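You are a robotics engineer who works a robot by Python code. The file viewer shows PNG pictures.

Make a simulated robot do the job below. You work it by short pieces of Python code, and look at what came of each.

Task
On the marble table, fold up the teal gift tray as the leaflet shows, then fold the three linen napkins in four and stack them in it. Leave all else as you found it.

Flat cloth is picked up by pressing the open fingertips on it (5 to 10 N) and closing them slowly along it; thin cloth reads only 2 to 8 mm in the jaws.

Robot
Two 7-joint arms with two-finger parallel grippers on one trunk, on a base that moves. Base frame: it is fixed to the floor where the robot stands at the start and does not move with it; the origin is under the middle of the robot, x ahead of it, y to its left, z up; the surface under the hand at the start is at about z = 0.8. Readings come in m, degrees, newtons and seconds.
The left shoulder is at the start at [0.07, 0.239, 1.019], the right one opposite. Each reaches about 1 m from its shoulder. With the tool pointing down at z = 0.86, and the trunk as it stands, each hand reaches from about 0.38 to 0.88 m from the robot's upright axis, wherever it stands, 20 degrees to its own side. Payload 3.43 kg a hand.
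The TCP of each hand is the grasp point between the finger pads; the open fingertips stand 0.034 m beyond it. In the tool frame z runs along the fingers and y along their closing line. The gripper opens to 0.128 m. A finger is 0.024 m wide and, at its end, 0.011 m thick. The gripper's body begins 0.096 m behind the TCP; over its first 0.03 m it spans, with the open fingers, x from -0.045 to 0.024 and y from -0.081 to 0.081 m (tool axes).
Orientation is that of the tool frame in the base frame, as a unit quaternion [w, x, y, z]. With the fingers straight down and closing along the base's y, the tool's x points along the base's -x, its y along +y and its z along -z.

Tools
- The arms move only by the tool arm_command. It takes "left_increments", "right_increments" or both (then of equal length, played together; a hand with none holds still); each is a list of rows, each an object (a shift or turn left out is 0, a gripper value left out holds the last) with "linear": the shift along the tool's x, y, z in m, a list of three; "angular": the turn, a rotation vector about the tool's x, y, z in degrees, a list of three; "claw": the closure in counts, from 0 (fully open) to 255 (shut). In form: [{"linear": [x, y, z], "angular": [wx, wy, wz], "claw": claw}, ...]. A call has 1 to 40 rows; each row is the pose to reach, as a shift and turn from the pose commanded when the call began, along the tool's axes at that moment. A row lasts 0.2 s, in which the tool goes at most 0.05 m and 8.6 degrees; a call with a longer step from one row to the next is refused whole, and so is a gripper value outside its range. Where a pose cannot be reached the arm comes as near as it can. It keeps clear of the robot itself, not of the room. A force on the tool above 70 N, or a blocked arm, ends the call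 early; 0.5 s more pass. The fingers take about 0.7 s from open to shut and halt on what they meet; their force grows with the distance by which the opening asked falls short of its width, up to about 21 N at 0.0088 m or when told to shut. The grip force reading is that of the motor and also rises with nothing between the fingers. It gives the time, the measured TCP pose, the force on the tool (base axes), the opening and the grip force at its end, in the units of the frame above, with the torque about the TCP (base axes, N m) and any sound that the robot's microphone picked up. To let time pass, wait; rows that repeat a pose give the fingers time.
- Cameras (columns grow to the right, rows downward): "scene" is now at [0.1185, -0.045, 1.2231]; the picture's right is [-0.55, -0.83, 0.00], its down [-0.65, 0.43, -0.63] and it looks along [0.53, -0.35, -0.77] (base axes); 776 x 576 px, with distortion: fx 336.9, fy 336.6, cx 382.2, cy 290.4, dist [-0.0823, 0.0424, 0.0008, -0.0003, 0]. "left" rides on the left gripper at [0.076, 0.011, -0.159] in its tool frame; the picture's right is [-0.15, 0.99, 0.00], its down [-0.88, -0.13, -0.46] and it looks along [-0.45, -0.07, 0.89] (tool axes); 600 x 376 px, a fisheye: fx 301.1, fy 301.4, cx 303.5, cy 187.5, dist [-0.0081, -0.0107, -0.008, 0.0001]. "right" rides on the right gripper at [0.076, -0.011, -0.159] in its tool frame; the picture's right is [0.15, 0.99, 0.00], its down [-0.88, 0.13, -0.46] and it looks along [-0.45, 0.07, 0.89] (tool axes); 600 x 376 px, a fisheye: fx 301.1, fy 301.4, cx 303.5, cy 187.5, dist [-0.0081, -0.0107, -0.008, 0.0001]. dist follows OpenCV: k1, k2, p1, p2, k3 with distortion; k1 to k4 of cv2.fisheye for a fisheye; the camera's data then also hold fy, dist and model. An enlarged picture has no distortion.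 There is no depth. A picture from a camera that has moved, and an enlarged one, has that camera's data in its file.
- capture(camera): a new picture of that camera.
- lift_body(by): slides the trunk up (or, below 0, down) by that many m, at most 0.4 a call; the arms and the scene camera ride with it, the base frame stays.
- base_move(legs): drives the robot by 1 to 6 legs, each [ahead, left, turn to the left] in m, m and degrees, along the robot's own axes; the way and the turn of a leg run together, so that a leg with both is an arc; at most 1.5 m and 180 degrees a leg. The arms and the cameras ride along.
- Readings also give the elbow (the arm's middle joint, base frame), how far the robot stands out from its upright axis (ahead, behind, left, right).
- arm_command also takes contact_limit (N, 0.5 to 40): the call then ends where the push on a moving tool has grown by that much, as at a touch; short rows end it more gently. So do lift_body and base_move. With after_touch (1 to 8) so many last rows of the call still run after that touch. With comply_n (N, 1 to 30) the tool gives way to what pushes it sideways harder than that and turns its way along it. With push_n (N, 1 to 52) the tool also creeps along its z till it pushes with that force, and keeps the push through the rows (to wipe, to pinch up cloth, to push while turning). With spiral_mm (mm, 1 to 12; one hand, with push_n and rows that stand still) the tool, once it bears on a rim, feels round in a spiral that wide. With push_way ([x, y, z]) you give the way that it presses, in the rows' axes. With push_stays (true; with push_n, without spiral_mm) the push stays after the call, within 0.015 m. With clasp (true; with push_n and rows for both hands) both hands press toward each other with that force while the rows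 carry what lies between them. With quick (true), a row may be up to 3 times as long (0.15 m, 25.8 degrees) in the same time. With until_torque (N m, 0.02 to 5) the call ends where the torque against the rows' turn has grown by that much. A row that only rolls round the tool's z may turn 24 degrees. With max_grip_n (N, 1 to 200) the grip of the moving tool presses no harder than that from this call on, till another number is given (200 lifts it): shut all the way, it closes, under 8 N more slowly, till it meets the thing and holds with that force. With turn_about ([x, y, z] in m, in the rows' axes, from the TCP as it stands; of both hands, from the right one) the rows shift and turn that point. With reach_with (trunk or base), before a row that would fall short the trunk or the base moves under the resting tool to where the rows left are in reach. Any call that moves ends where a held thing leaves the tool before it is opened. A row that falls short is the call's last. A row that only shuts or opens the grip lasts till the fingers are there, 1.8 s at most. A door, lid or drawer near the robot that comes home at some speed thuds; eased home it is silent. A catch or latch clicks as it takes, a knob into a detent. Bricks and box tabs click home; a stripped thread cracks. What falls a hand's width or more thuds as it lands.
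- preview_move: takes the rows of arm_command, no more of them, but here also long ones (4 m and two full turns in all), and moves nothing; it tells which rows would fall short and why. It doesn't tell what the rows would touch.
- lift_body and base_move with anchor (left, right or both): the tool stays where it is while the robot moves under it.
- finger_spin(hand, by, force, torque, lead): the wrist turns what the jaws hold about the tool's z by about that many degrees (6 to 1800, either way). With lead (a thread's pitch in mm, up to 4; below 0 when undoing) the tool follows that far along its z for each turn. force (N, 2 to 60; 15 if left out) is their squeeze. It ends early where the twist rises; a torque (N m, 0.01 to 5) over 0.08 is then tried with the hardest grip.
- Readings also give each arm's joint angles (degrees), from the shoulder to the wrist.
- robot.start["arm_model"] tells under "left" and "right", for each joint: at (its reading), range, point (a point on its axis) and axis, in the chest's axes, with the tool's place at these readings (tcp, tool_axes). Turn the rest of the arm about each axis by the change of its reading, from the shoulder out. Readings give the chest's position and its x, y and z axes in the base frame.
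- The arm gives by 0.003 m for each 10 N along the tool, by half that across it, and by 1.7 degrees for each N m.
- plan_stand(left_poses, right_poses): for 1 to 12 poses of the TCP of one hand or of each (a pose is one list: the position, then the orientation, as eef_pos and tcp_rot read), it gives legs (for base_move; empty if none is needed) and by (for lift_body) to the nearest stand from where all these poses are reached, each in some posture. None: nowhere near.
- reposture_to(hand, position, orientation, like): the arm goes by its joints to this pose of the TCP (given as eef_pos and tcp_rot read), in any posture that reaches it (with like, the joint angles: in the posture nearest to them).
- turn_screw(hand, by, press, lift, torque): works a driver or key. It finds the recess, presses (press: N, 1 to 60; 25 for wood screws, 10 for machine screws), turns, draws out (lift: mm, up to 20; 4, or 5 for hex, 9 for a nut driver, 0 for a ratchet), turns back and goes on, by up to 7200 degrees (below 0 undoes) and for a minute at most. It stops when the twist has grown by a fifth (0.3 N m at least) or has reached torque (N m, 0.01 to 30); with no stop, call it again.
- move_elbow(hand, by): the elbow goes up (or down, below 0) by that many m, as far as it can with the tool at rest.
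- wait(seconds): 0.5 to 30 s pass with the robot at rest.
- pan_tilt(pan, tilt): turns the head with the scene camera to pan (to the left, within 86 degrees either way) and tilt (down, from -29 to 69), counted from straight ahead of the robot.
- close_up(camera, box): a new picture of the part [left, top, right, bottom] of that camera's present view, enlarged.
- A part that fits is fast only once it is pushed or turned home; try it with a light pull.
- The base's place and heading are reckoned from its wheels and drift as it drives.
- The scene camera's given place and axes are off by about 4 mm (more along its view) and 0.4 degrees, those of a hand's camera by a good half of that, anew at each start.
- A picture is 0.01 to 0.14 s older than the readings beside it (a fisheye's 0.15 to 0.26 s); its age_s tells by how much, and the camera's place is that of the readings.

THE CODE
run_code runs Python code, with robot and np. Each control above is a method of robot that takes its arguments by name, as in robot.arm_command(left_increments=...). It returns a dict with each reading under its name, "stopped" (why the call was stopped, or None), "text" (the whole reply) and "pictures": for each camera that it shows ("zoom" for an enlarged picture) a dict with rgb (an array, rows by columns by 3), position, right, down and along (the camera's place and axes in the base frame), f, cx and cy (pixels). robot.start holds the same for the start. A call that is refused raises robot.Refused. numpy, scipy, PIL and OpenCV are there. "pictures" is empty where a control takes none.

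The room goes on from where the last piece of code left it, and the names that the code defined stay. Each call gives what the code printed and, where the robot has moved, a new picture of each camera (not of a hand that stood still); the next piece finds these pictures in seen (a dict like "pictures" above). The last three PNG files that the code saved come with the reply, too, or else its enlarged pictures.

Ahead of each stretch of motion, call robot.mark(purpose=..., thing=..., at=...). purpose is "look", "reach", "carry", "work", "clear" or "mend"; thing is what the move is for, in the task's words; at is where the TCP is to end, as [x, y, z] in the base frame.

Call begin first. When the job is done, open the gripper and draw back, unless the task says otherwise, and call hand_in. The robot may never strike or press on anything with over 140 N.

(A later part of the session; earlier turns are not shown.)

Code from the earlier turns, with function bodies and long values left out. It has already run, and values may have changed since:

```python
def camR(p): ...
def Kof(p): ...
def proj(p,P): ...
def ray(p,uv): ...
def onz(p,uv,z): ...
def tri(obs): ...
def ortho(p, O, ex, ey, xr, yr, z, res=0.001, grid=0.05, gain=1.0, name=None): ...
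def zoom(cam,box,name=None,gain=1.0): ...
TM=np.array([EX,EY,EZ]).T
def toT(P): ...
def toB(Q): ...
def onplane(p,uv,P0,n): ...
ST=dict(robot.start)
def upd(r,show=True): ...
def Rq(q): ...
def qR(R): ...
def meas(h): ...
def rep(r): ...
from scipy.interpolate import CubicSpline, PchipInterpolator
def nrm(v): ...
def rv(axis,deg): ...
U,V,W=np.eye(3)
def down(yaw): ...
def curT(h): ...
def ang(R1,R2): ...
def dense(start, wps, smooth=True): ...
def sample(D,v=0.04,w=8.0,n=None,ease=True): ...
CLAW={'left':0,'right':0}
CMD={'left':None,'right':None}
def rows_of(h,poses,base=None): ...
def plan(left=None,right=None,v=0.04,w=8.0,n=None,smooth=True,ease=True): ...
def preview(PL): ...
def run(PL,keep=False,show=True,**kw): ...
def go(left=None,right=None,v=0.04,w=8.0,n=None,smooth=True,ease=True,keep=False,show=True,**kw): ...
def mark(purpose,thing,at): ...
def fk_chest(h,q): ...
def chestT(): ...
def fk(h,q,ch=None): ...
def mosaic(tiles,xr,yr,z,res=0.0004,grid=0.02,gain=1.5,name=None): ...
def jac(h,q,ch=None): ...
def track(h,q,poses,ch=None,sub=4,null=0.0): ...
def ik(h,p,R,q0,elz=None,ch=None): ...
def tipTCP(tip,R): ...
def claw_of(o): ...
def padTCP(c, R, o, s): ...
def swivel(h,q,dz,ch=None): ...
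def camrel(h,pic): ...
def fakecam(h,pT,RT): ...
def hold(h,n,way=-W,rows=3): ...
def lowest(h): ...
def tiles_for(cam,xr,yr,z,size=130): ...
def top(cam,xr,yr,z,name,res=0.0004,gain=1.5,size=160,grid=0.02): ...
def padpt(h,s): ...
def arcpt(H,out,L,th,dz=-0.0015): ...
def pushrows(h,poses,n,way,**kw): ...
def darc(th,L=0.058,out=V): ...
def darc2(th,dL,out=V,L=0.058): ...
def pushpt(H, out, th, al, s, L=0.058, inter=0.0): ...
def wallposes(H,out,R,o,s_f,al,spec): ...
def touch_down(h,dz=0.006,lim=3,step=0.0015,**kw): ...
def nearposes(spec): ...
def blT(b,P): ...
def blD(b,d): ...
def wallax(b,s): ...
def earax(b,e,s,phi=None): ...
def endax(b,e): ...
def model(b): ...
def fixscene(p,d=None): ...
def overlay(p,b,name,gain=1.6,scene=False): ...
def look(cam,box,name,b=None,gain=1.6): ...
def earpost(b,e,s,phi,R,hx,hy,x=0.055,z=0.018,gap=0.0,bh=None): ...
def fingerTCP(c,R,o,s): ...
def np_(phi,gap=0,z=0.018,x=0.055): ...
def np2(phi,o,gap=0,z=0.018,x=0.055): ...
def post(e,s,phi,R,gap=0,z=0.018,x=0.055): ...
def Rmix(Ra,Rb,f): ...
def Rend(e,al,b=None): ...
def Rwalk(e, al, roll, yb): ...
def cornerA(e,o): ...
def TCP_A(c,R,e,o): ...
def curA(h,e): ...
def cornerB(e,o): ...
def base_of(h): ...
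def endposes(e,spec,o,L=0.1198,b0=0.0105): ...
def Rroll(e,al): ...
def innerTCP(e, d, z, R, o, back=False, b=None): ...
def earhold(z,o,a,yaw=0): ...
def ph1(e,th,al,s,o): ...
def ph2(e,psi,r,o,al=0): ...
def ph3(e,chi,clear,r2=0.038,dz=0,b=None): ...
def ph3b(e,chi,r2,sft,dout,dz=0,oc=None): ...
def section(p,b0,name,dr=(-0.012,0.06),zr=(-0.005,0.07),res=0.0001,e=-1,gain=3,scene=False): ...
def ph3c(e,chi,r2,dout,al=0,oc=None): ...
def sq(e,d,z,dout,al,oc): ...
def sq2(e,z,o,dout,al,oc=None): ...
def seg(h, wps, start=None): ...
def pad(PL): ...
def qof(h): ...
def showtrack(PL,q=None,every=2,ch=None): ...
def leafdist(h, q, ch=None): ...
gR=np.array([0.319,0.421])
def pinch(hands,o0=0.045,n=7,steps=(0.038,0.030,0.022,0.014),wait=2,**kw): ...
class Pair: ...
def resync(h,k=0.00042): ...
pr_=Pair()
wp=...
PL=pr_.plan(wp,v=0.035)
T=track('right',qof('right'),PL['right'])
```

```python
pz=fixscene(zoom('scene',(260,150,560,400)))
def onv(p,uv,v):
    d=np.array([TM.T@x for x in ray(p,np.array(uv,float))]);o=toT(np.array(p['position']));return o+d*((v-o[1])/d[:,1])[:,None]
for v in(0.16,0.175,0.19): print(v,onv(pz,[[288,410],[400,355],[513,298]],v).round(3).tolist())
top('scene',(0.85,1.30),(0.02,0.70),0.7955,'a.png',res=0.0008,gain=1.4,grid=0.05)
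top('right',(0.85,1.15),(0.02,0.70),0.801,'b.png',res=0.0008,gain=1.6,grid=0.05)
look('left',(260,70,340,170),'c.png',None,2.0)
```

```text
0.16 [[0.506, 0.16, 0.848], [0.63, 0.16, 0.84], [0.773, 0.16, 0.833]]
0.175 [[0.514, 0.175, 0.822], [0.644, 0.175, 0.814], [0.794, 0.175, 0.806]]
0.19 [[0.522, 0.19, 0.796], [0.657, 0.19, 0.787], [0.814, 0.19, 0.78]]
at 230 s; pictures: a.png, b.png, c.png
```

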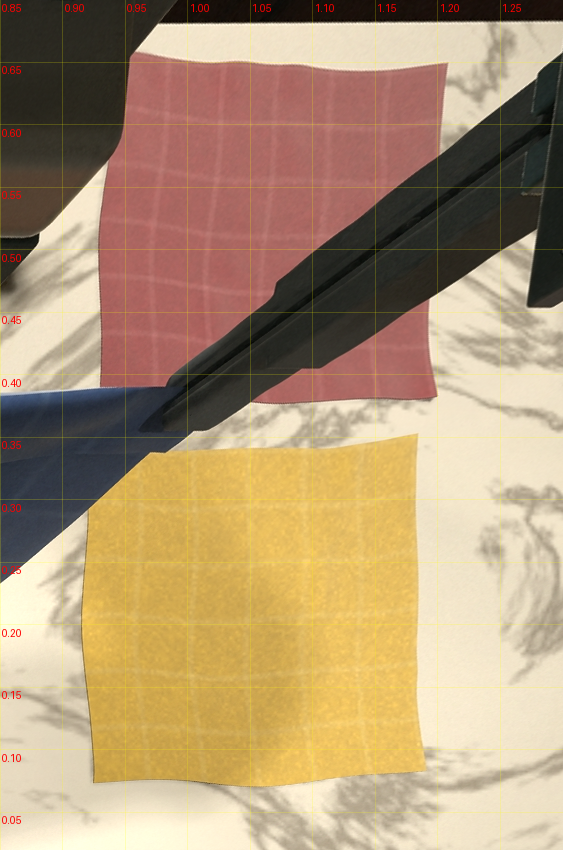

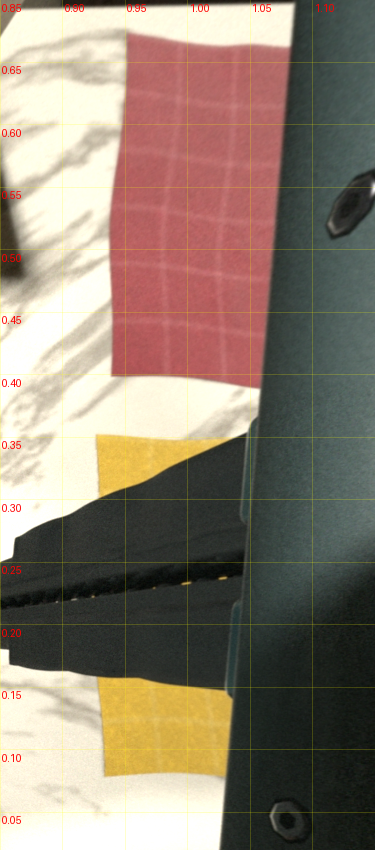

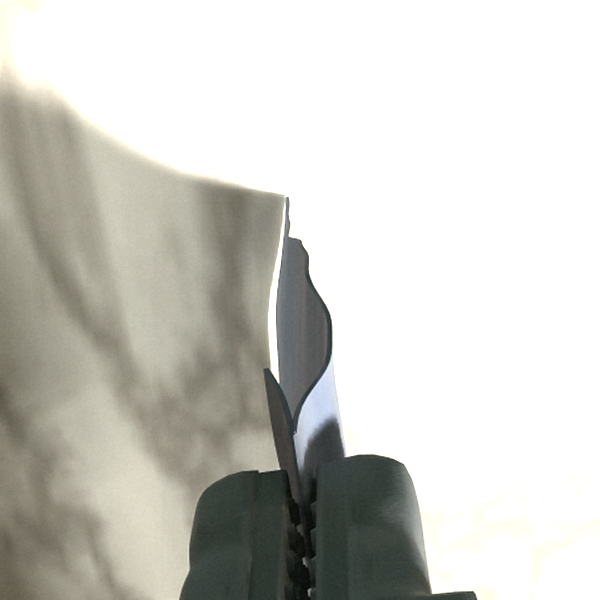

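```python
st=([0.635,0.175,1.035],0,6,pr_.w-0.002)
wp=[([0.635,0.189,1.014],0,7),([0.635,0.215,0.992],0,8),([0.635,0.272,0.938],0,10),([0.635,0.330,0.880],0,12)]
PL=pr_.plan(wp,v=0.022,start=st)
preview(PL)
print([ [leafdist(h,t[0]) for t in track(h,qof(h),PL[h])[-1:]] for h in PL])
mark('work','blue linen napkin: lay its lower half on the table',PL['right'][-1][0])
r=run(PL,keep=True)
top('scene',(0.45,0.85),(0.10,0.42),0.7955,'a.png',res=0.0005,gain=1.6,grid=0.02)
top('left',(0.45,0.85),(0.10,0.42),0.801,'b.png',res=0.0005,gain=1.6,grid=0.02)
top('right',(0.45,0.85),(0.10,0.42),0.801,'c.png',res=0.0005,gain=1.6,grid=0.02)
```

```text
12 rows: every row is in reach
[[(0.115, 0.095)], [(0.115, 0.095)]]
t 233.1 stopped: None
  l T [0.5203 0.3218 0.9114] x [-1.    0.    0.01] z [-0.01  0.2  -0.98] F [-0.5 -0.4 -0.4] M [ 0.09 -0.08 -0.01] open 0.0021 g 21.3 
     q [89.2, -16.6, -98.2, 65.5, 80.6, -81.0, -7.1] elb [0.19 0.19 1.19]
  r T [0.749  0.3208 0.9134] x [-1.  0. -0.] z [ 0.    0.21 -0.98] F [0.1 0.2 0.3] M [-0.04  0.02 -0.01] open 0.0021 g 20.8 
     q [77.8, 69.3, -82.1, 103.7, -102.3, 77.8, -53.9] elb [ 0.91 -0.03  1.16]
  > left joints allow a turn about the tool's z of: [160.0, -180.0]
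  > right joints allow a turn about the tool's z of: [230.0, -110.0]
at 233 s; pictures: scene, right, left, a.png, b.png, c.png
```

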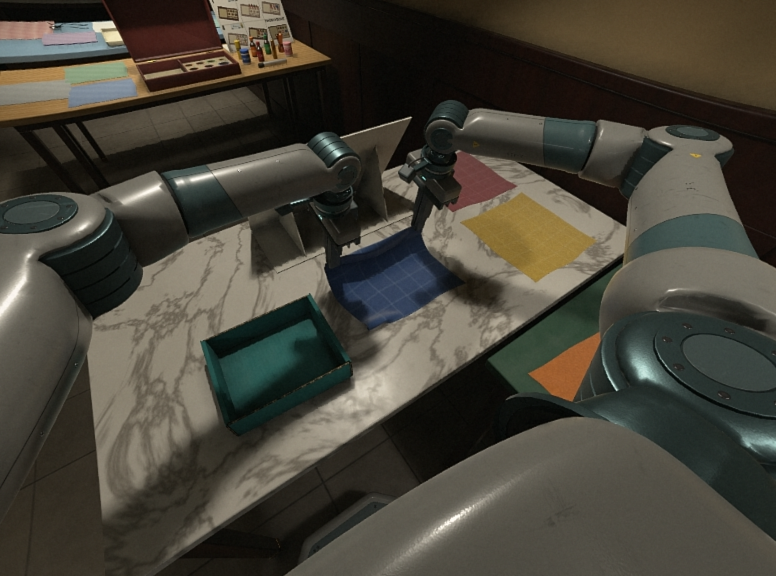

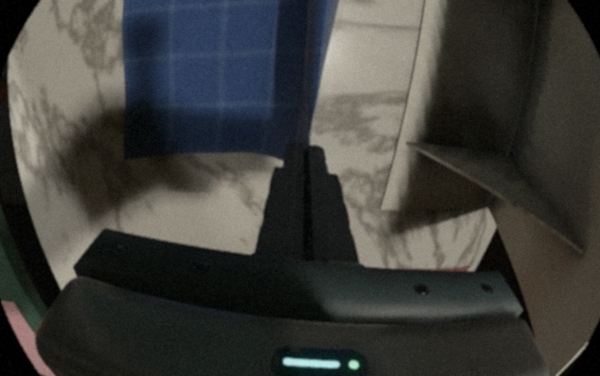

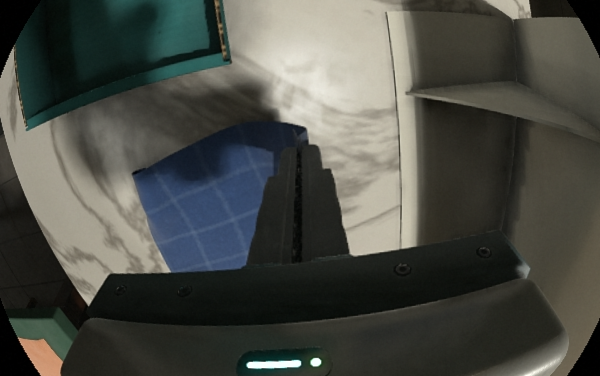

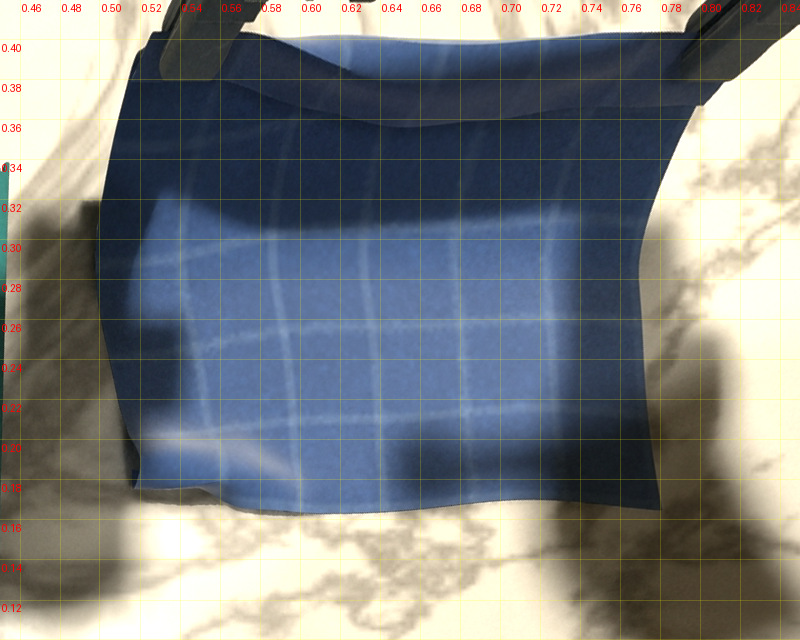

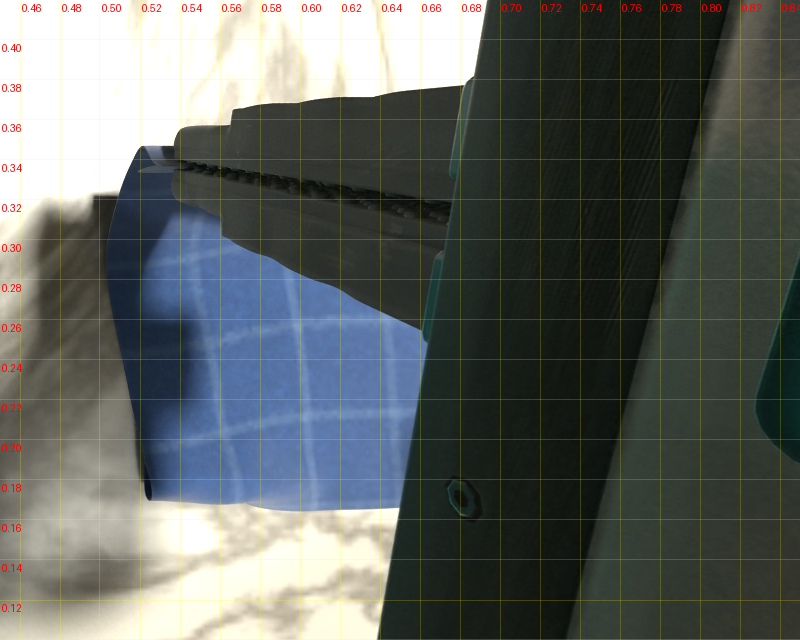

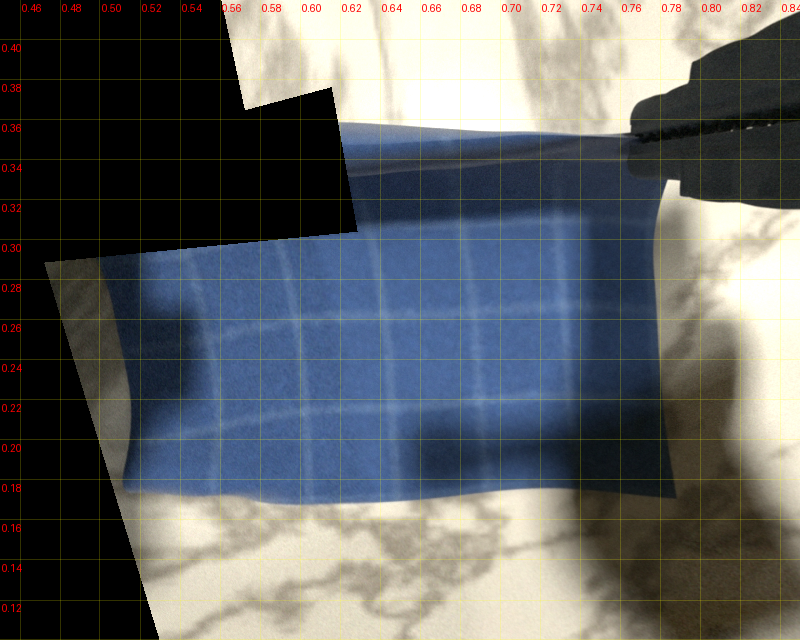

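```python
look('scene',(345,295,405,340),'a.png',None,3.0)
look('left',(115,130,215,230),'b.png',None,2.5)
look('scene',(320,215,470,335),'c.png',None,2.5)
```

```text
at 233 s; pictures: a.png, b.png, c.png
```

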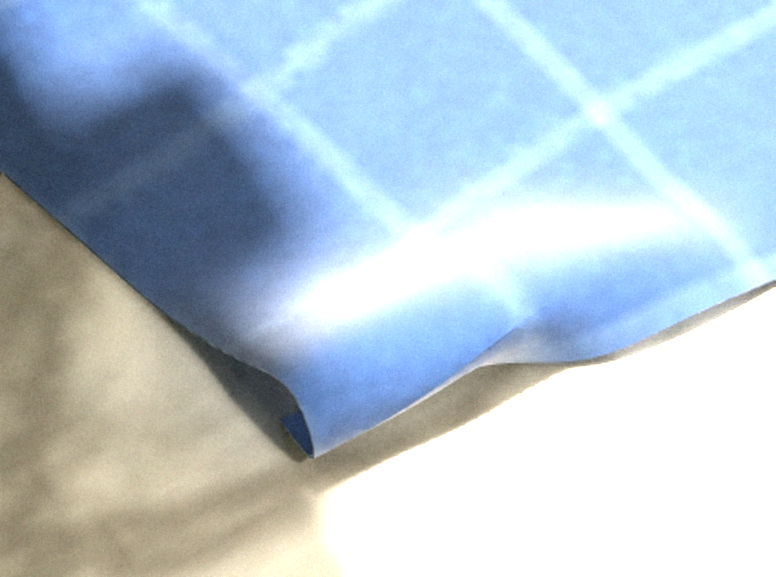

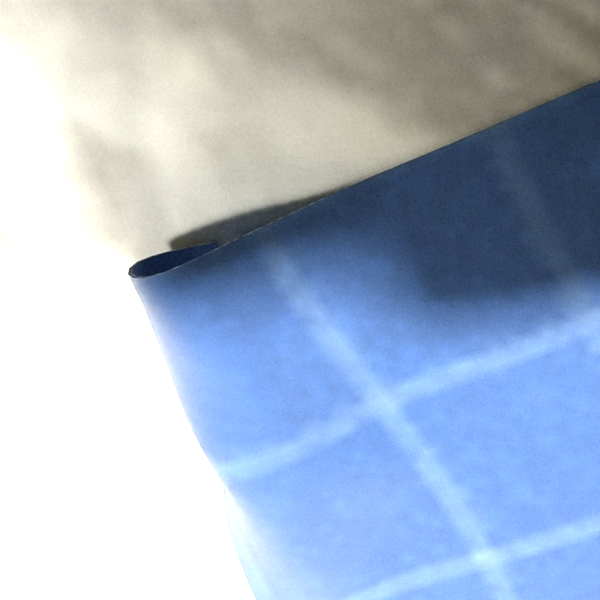

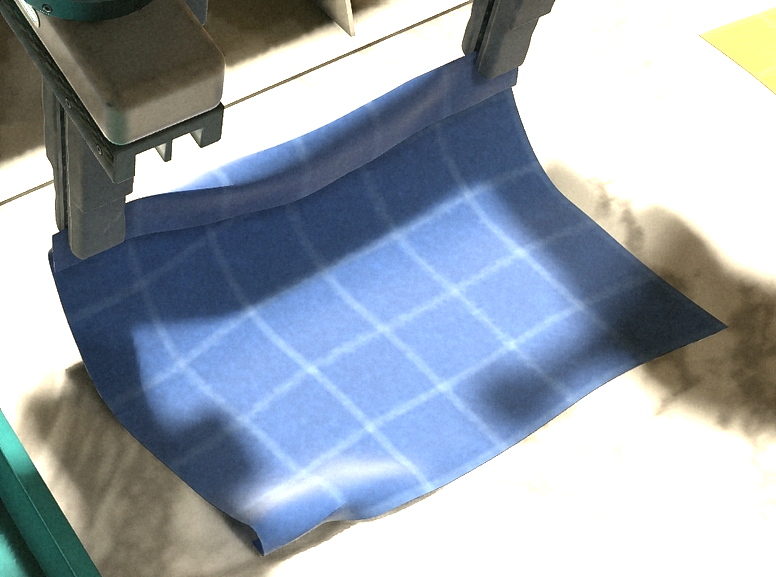

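```python
st=([0.635,0.330,0.880],0,12,pr_.w-0.002)
PL=pr_.plan([([0.635,0.382,0.868],0,18)],v=0.018,start=st)
preview(PL)
D=[ [leafdist(h,t[0]) for t in track(h,qof(h),PL[h])[-1:]] for h in PL];print(D)
if np.min(D)>0.045:
    mark('work','blue linen napkin: draw its lower half smooth',PL['right'][-1][0])
    r=run(PL,keep=True)
    top('scene',(0.45,0.85),(0.10,0.42),0.7955,'a.png',res=0.0005,gain=1.6,grid=0.02)
    top('left',(0.45,0.85),(0.10,0.42),0.801,'b.png',res=0.0005,gain=1.6,grid=0.02)
    top('right',(0.45,0.85),(0.10,0.42),0.801,'c.png',res=0.0005,gain=1.6,grid=0.02)
```

```text
5 rows: every row is in reach
[[(0.084, 0.065)], [(0.083, 0.065)]]
t 234.6 stopped: None
  l T [0.5208 0.3703 0.8983] x [-1.   -0.    0.01] z [-0.01  0.3  -0.95] F [-0.4 -0.3 -1.2] M [ 0.1  -0.08 -0.02] open 0.0021 g 21.1 
     q [87.9, -18.1, -100.2, 58.8, 75.3, -77.2, -10.5] elb [0.2  0.18 1.18]
  r T [0.7487 0.3694 0.9006] x [-1.  0.  0.] z [-0.    0.31 -0.95] F [-0.3  0.4 -0.2] M [-0.07 -0.06 -0.01] open 0.0021 g 20.3 
     q [75.8, 66.1, -81.4, 98.5, -106.8, 71.5, -54.9] elb [ 0.9  -0.01  1.15]
  > left joints allow a turn about the tool's z of: [160.0, -190.0]
  > right joints allow a turn about the tool's z of: [230.0, -110.0]
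at 235 s; pictures: scene, right, left, a.png, b.png, c.png
```

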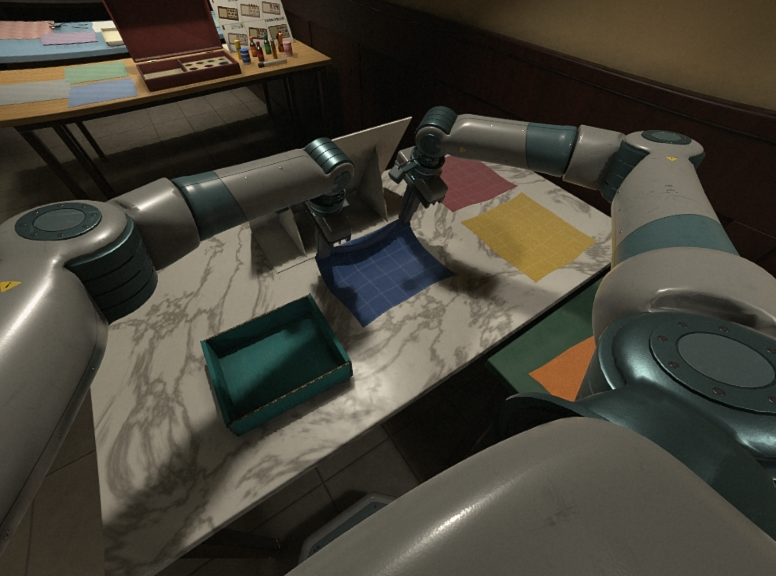

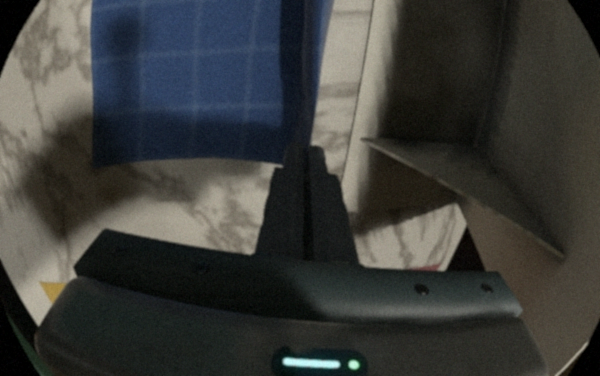

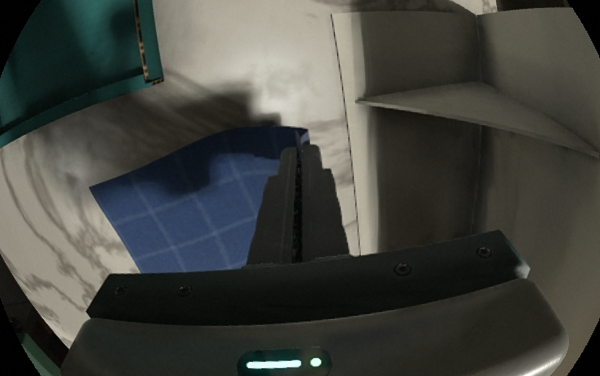

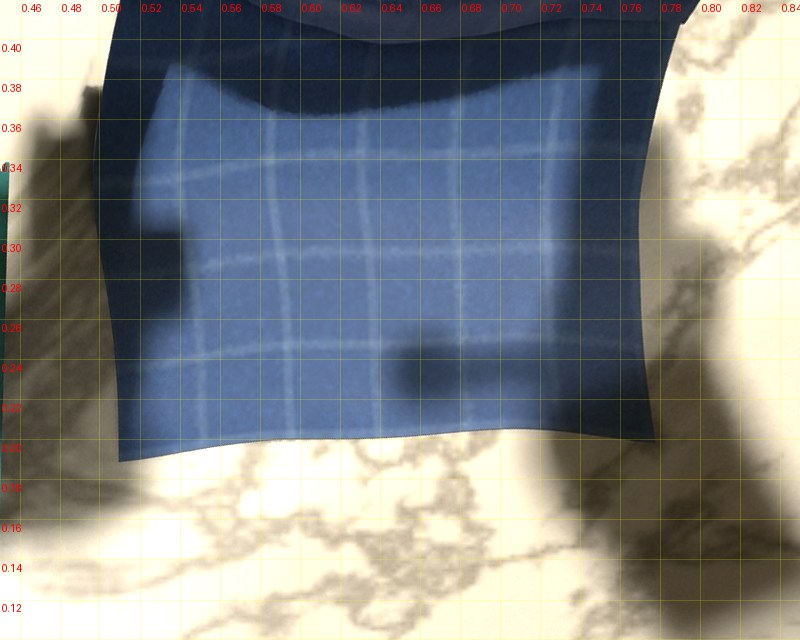

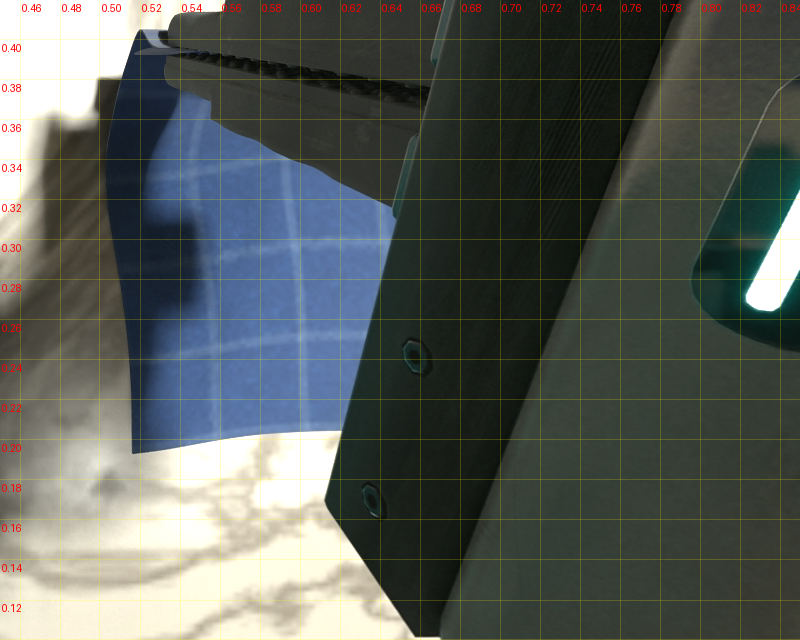

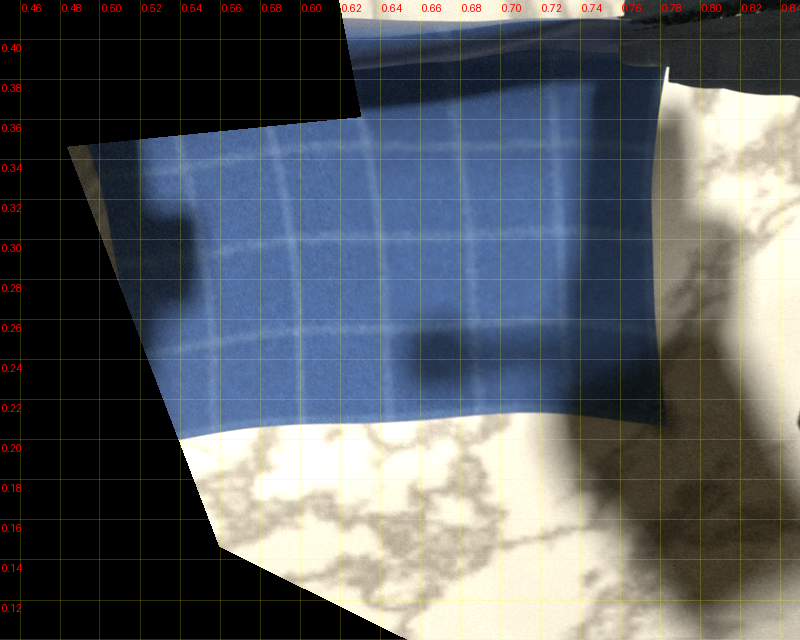

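```python
st=([0.635,0.382,0.868],0,18,pr_.w-0.002)
wp=[([0.638,0.350,0.871],1,8),([0.642,0.308,0.864],2,-7),([0.646,0.275,0.846],3,-17),([0.6475,0.256,0.828],3.2,-20),([0.6475,0.2575,0.816],3.2,-14),([0.6475,0.2605,0.8065],3.2,-2)]
PL=pr_.plan(wp,v=0.018,w=6,start=st)
r=preview(PL)
print(pr_.Q.round(3))
D=[ np.min([leafdist(h,t[0]) for t in track(h,qof(h),PL[h])]) for h in PL];print(D)
```

```text
13 rows: left hand would fall short: row 7, 8, 9 (row 7: joint 2 at its end (1 is at the shoulder); short by 0.009 m and 2.0 degrees; another posture of the arm reaches the last pose; with reach_with the robot looks for a place from which the rows are in reach)
[[  0.636   0.374   0.869   0.27   15.597   0.228]
 [  0.637   0.358   0.871   0.782  10.517   0.228]
 [  0.639   0.341   0.871   1.223   4.963   0.228]
 [  0.64    0.325   0.868   1.583  -0.857   0.228]
 [  0.642   0.309   0.864   1.963  -6.545   0.228]
 [  0.644   0.294   0.858   2.447 -11.601   0.228]
 [  0.645   0.28    0.85    2.894 -15.806   0.228]
 [  0.647   0.266   0.84    3.104 -18.497   0.228]
 [  0.648   0.256   0.827   3.2   -19.915   0.228]
 [  0.648   0.257   0.816   3.2   -14.245   0.228]
 [  0.648   0.259   0.81    3.2    -8.414   0.228]
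 [  0.648   0.26    0.807   3.2    -4.041   0.228]
 [  0.648   0.26    0.806   3.2    -2.      0.228]]
[np.float64(0.06), np.float64(0.058)]
at 235 s; pictures: scene
```

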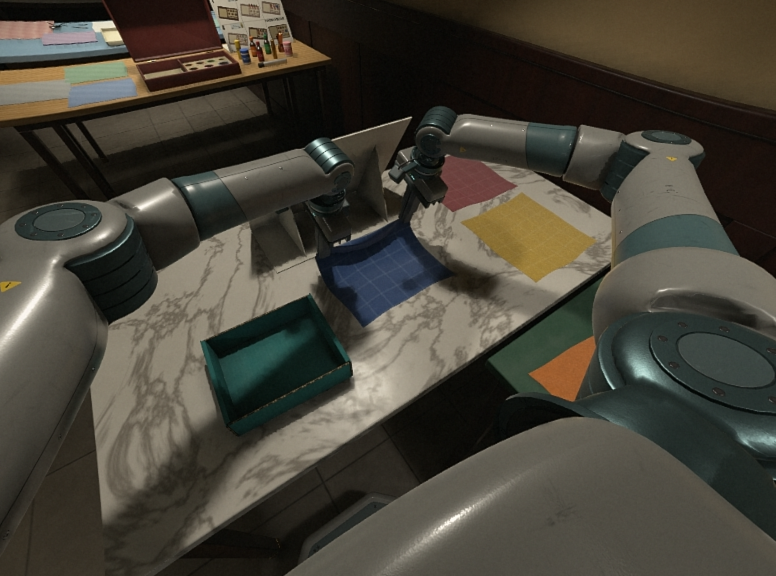

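```python
wp=[([0.638,0.350,0.871],1,9),([0.642,0.308,0.864],2,-4),([0.646,0.275,0.846],3,-13),([0.6475,0.256,0.828],3.2,-17),([0.6475,0.2575,0.816],3.2,-13),([0.6475,0.2605,0.8065],3.2,-2)]
PL=pr_.plan(wp,v=0.018,w=6,start=st)
def leanrows(P,angs,axis):
    out=[]
    for q,a in zip(P,angs):
        tip=q[0]+0.034*q[1][:,2];R=rv(axis,a)@q[1];out.append((tipTCP(tip,R),R,q[2]))
    return out
angs=np.clip(-pr_.Q[:,4]+4,0,21)/21*-7;angs[-1]=-1;angs[-2]=-2
PL['left']=leanrows(PL['left'],angs,V)
r=preview(PL)
if 'every row' in r['text']:
    mark('work','blue linen napkin: first fold',PL['right'][-1][0])
    r=run(PL,keep=True)
    look('scene',(320,215,470,335),'c.png',None,2.5)
    look('left',(200,80,420,280),'a.png',None,2.5)
    look('right',(180,0,420,240),'b.png',None,2.5)
```

```text
13 rows: every row is in reach
t 237.7 stopped: None
  l T [0.532  0.2544 0.839 ] x [-1.   -0.05 -0.01] z [ 0.02 -0.04 -1.  ] F [-0.2 -0.2  0.5] M [ 0.01 -0.06  0.  ] open 0.0021 g 21.2 
     q [80.3, -17.6, -97.3, 63.6, 85.7, -81.3, -6.0] elb [0.2  0.18 1.13]
  r T [0.7609 0.2659 0.841 ] x [-1.   -0.05  0.  ] z [ 0.   -0.04 -1.  ] F [-0.4  0.5  0.1] M [-0.11 -0.06  0.  ] open 0.0021 g 21.2 
     q [73.0, 68.4, -85.9, 99.7, -97.4, 81.3, -60.4] elb [ 0.91 -0.02  1.15]
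  > left joints allow a turn about the tool's z of: [160.0, -180.0]
  > right joints allow a turn about the tool's z of: [230.0, -110.0]
at 238 s; pictures: scene, right, left, c.png, a.png, b.png
```

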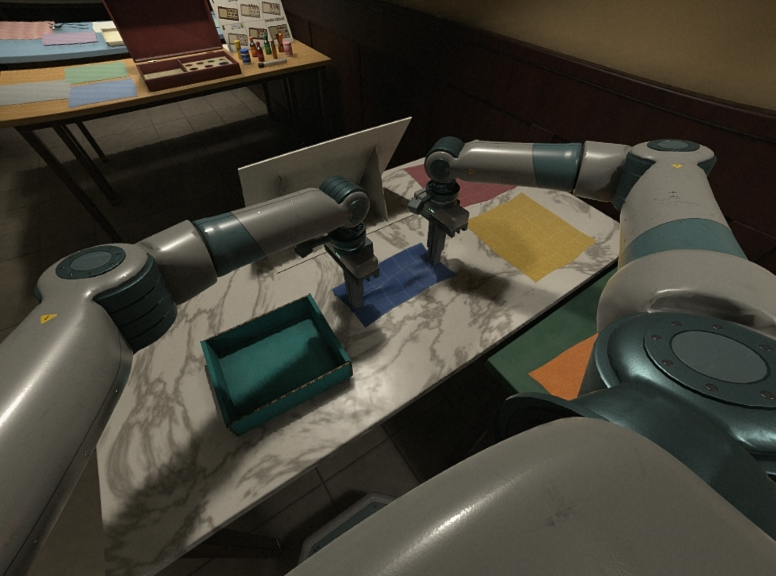

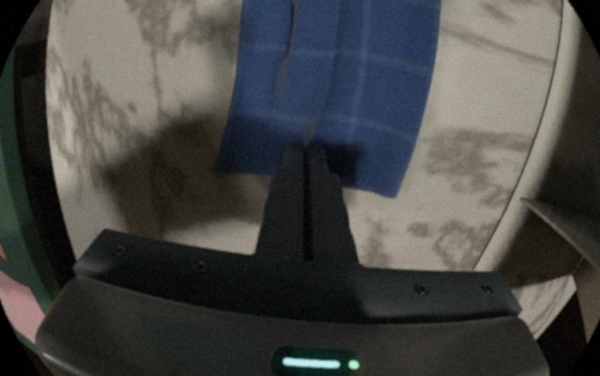

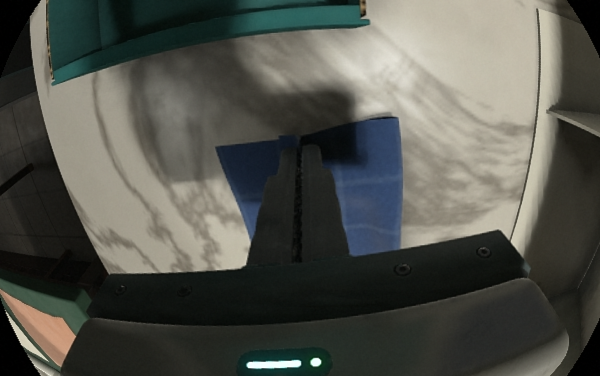

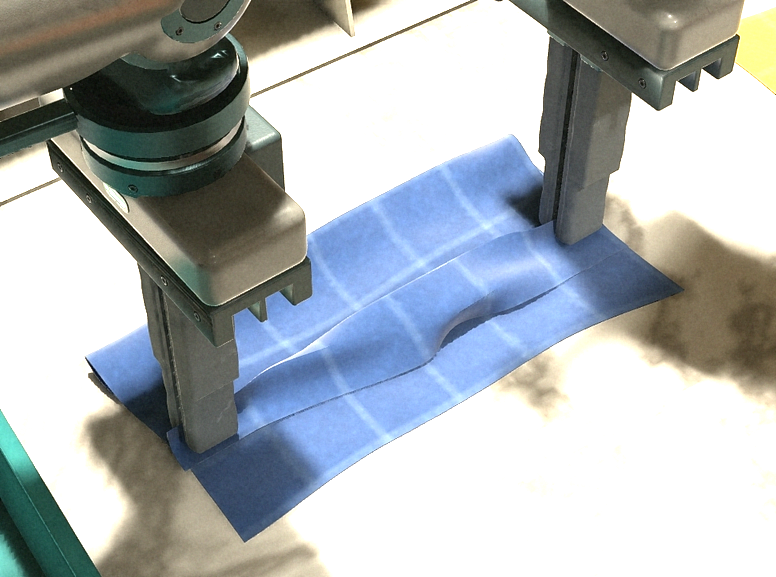

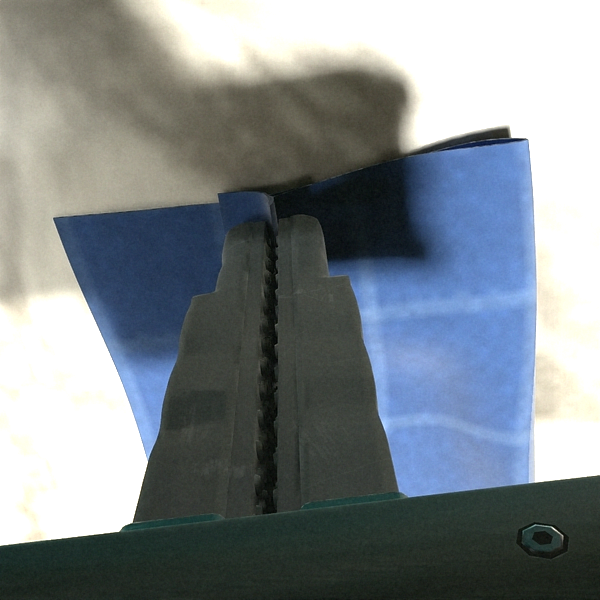

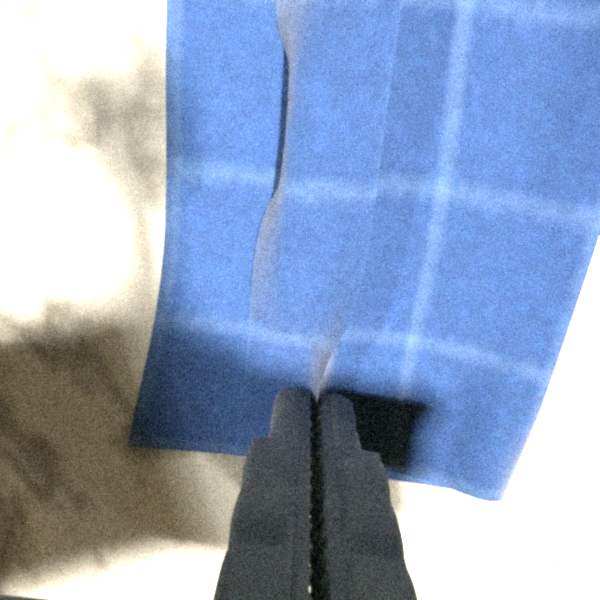

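```python
CMD['left']=CMD['right']=None
P=pr_.poses([0.6475,0.2605,0.8028],3.2,1.2,pr_.w)
mark('work','blue linen napkin: spread the held edge flat',P['right'][0])
r=run({h:[P[h]] for h in P},show=False)
def spread(hands,sgn,o=0.046,n=4,extra=0.0):
    # sgn: side (along the tool's y) toward which the hem is spread; the other finger stays
    sh=[0,0.005,0.011,0.017,0.022,0.022];op=[None,None,0.013,0.024,0.035,0.046];k=o/0.046
    kw={}
    for h in hands:
        rows=[]
        for a,b in zip(sh,op):
            row={'linear':[0,float(sgn[h]*(a*k+extra*a/0.022)),0]}
            if b: row['claw']=int(round(claw_of(max(b*k,0.013))))
            rows.append(row)
        kw[h+'_increments']=rows
    r=robot.arm_command(push_n=n,**kw)
    for h in hands: CLAW[h]=claw_of(o);CMD[h]=None
    return upd(r)
rep(r)
r=spread(['left','right'],{'left':-1,'right':-1})
look('scene',(320,215,470,335),'c.png',None,2.5)
look('left',(200,80,420,280),'a.png',None,2.5)
look('right',(180,0,420,240),'b.png',None,2.5)
```

```text
t 238.6 stopped: None
  l T [0.5329 0.2534 0.8375] x [-1.   -0.05  0.  ] z [-0.    0.02 -1.  ] F [-0.7  0.   0.4] M [-0.07 -0.14 -0.01] open 0.0021 g 20.8 
     q [81.0, -18.0, -98.8, 65.6, 83.1, -80.9, -2.8] elb [0.2  0.18 1.13]
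  r T [0.7627 0.2664 0.8367] x [-1.   -0.06  0.  ] z [-0.    0.03 -1.  ] F [-0.8  0.1  1.1] M [-0.09 -0.12  0.  ] open 0.0021 g 21.0 
     q [71.8, 70.1, -85.6, 102.0, -99.8, 77.4, -59.8] elb [ 0.91 -0.04  1.15]
  > left joints allow a turn about the tool's z of: [160.0, -180.0]
  > right joints allow a turn about the tool's z of: [230.0, -110.0]
t 244.8 stopped: None
  l T [0.5339 0.2309 0.8373] x [-1.   -0.05  0.  ] z [-0.    0.02 -1.  ] F [-0.6  0.5  3.4] M [-0.09  0.   -0.02] open 0.0462 g 0.1 
     q [80.7, -17.7, -98.8, 69.6, 82.3, -81.5, 1.0] elb [0.2  0.18 1.13]
  r T [0.7637 0.2444 0.8369] x [-1.   -0.06 -0.  ] z [-0.    0.03 -1.  ] F [-0.6  0.9  3.3] M [-0.11 -0.12 -0.01] open 0.0465 g 0.0 
     q [70.9, 72.5, -85.6, 105.7, -100.4, 77.0, -58.4] elb [ 0.92 -0.05  1.15]
  > left joints allow a turn about the tool's z of: [170.0, -170.0]
  > right joints allow a turn about the tool's z of: [230.0, -110.0]
at 245 s; pictures: scene, right, left, c.png, a.png, b.png
```

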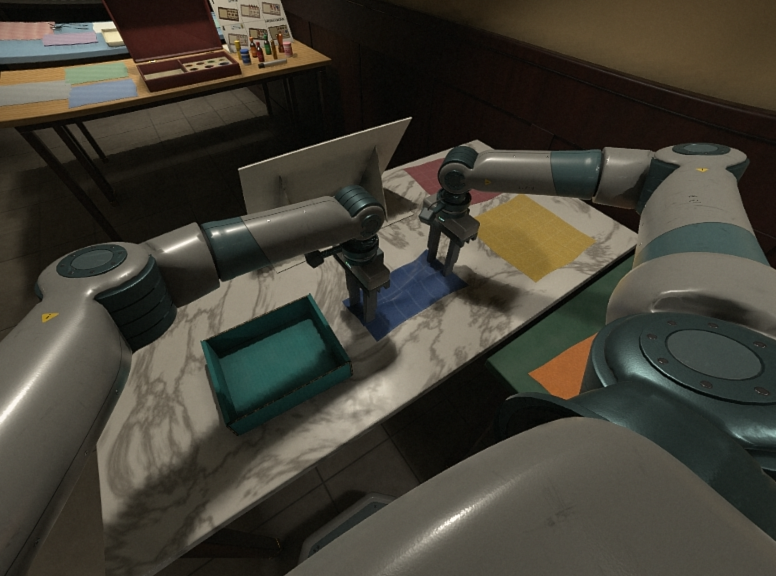

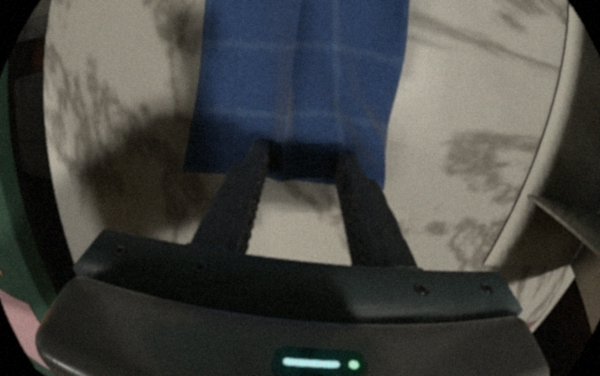

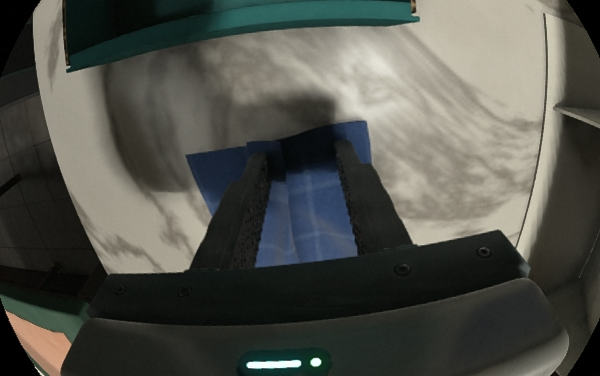

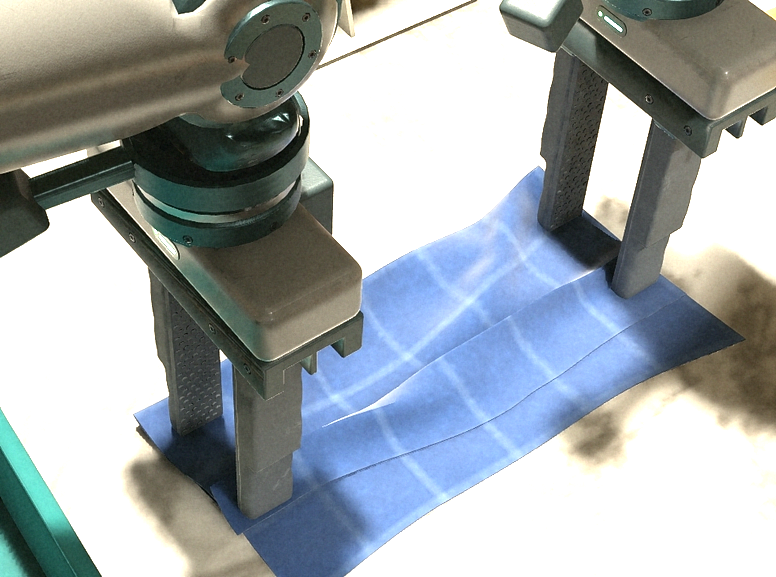

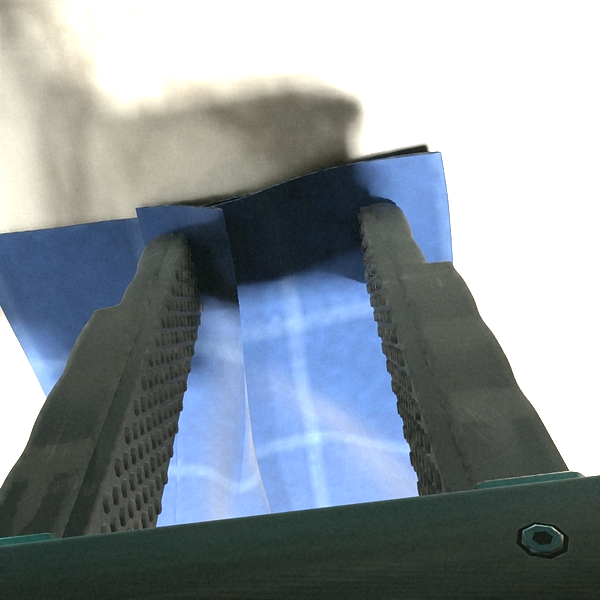

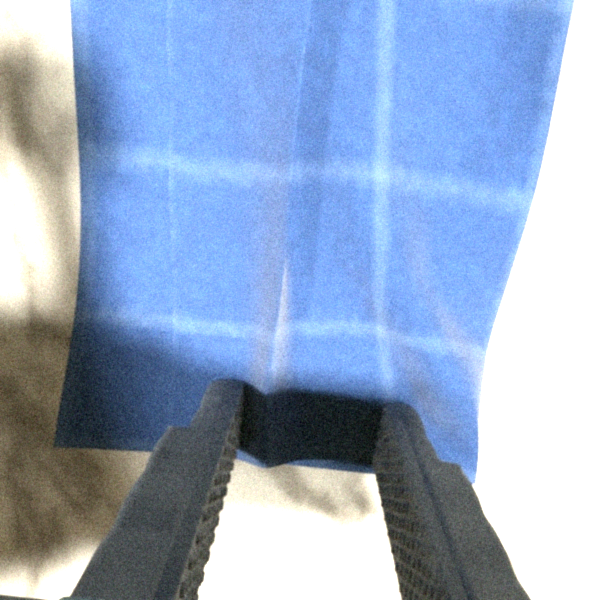

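```python
def tiprot(h,ax,deg,dz=0):
    p,R=base_of(h);tip=p+0.034*R[:,2];R2=rv(ax,deg)@R;return (tipTCP(tip+[0,0,dz],R2),R2,None)
for h in('left','right'):
    p,R=curT(h);print(h,np.degrees(np.arcsin(R[2,1])),R[:,1].round(4))
mark('mend','blue linen napkin: pin the cloth with the far fingertips',curT('right')[0])
kw={}
for h in('left','right'):
    p,R=curT(h);a=np.degrees(np.arcsin(R[2,1]))+0.3   # y axis rises by this much toward the fold
    q=tiprot(h,-R[:,0] if (np.cross(R[:,0],R[:,1])[2]<0) else R[:,0],-a)
    print(h,np.degrees(np.arcsin(q[1][2,1])))
    kw[h+'_increments']=rows_of(h,[q,q,q])
r=upd(robot.arm_command(push_n=8,**kw))
for h in('left','right'):
    p,R=curT(h);print(h,np.degrees(np.arcsin(R[2,1])))
```

```text
left 1.115325664858027 [-0.0536  0.9984  0.0195]
right 1.4926915644587886 [-0.0592  0.9979  0.026 ]
left -0.29999107179685186
right -0.2999989779271706
t 245.7 stopped: None
  l T [0.5337 0.2319 0.8365] x [-1.   -0.05  0.  ] z [-0.   -0.01 -1.  ] F [-1.1  0.4  6.6] M [-0.07 -0.05  0.  ] open 0.0462 g 0.0 
     q [80.2, -17.7, -98.2, 68.1, 83.4, -81.7, -0.7] elb [0.2  0.18 1.13]
  r T [0.7638 0.2454 0.8361] x [-1.   -0.06  0.  ] z [-0. -0. -1.] F [-0.5 -0.6  6.9] M [ 0.03 -0.03 -0.01] open 0.0465 g 0.0 
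     q [71.1, 71.5, -85.6, 104.1, -99.2, 78.4, -59.3] elb [ 0.92 -0.05  1.15]
  > left joints allow a turn about the tool's z of: [170.0, -170.0]
  > right joints allow a turn about the tool's z of: [230.0, -110.0]
left -0.34774877003089394
right -0.1882781545299276
at 246 s; pictures: scene
```

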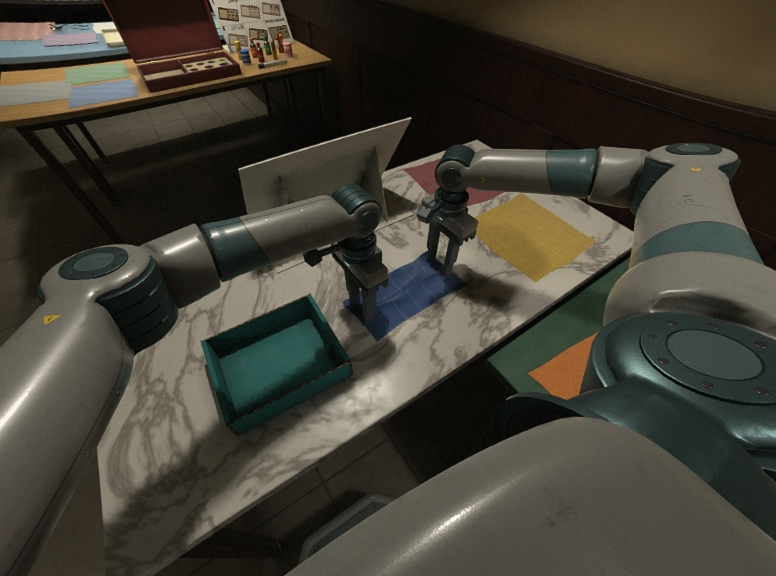

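```python
def spread2(hands,sgn,o0,os,n=7):
    rows=lambda h:[{'linear':[0,float(sgn[h]*(o-o0)/2),0],'claw':int(round(claw_of(o)))} for o in os]
    r=robot.arm_command(push_n=n,**{h+'_increments':rows(h) for h in hands})
    for h in hands: CLAW[h]=claw_of(os[-1]);CMD[h]=None
    return upd(r)
mark('work','blue linen napkin: spread the held edge flat',curT('right')[0]-[0,0.009,0])
r=spread2(['left','right'],{'left':-1,'right':-1},0.046,[0.055,0.064])
look('scene',(330,230,480,350),'c.png',None,2.5)
look('left',(170,80,420,280),'a.png',None,2.5)
look('right',(170,0,420,240),'b.png',None,2.5)
```

```text
t 246.6 stopped: None
  l T [0.5342 0.2235 0.8364] x [-1.   -0.05 -0.  ] z [ 0.   -0.01 -1.  ] F [0.  1.4 6.8] M [-0.14 -0.01  0.  ] open 0.064 g 0.1 
     q [80.1, -17.6, -98.2, 69.7, 83.2, -81.9, 0.7] elb [0.2  0.18 1.13]
  r T [0.7638 0.2374 0.8361] x [-1.   -0.06  0.  ] z [ 0.  0. -1.] F [-0.2  2.2  7.9] M [-0.13 -0.01  0.01] open 0.063 g 0.1 
     q [70.8, 72.6, -85.6, 105.8, -99.6, 78.1, -58.6] elb [ 0.92 -0.05  1.15]
  > left joints allow a turn about the tool's z of: [170.0, -170.0]
  > right joints allow a turn about the tool's z of: [230.0, -110.0]
at 247 s; pictures: scene, right, left, c.png, a.png, b.png
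```

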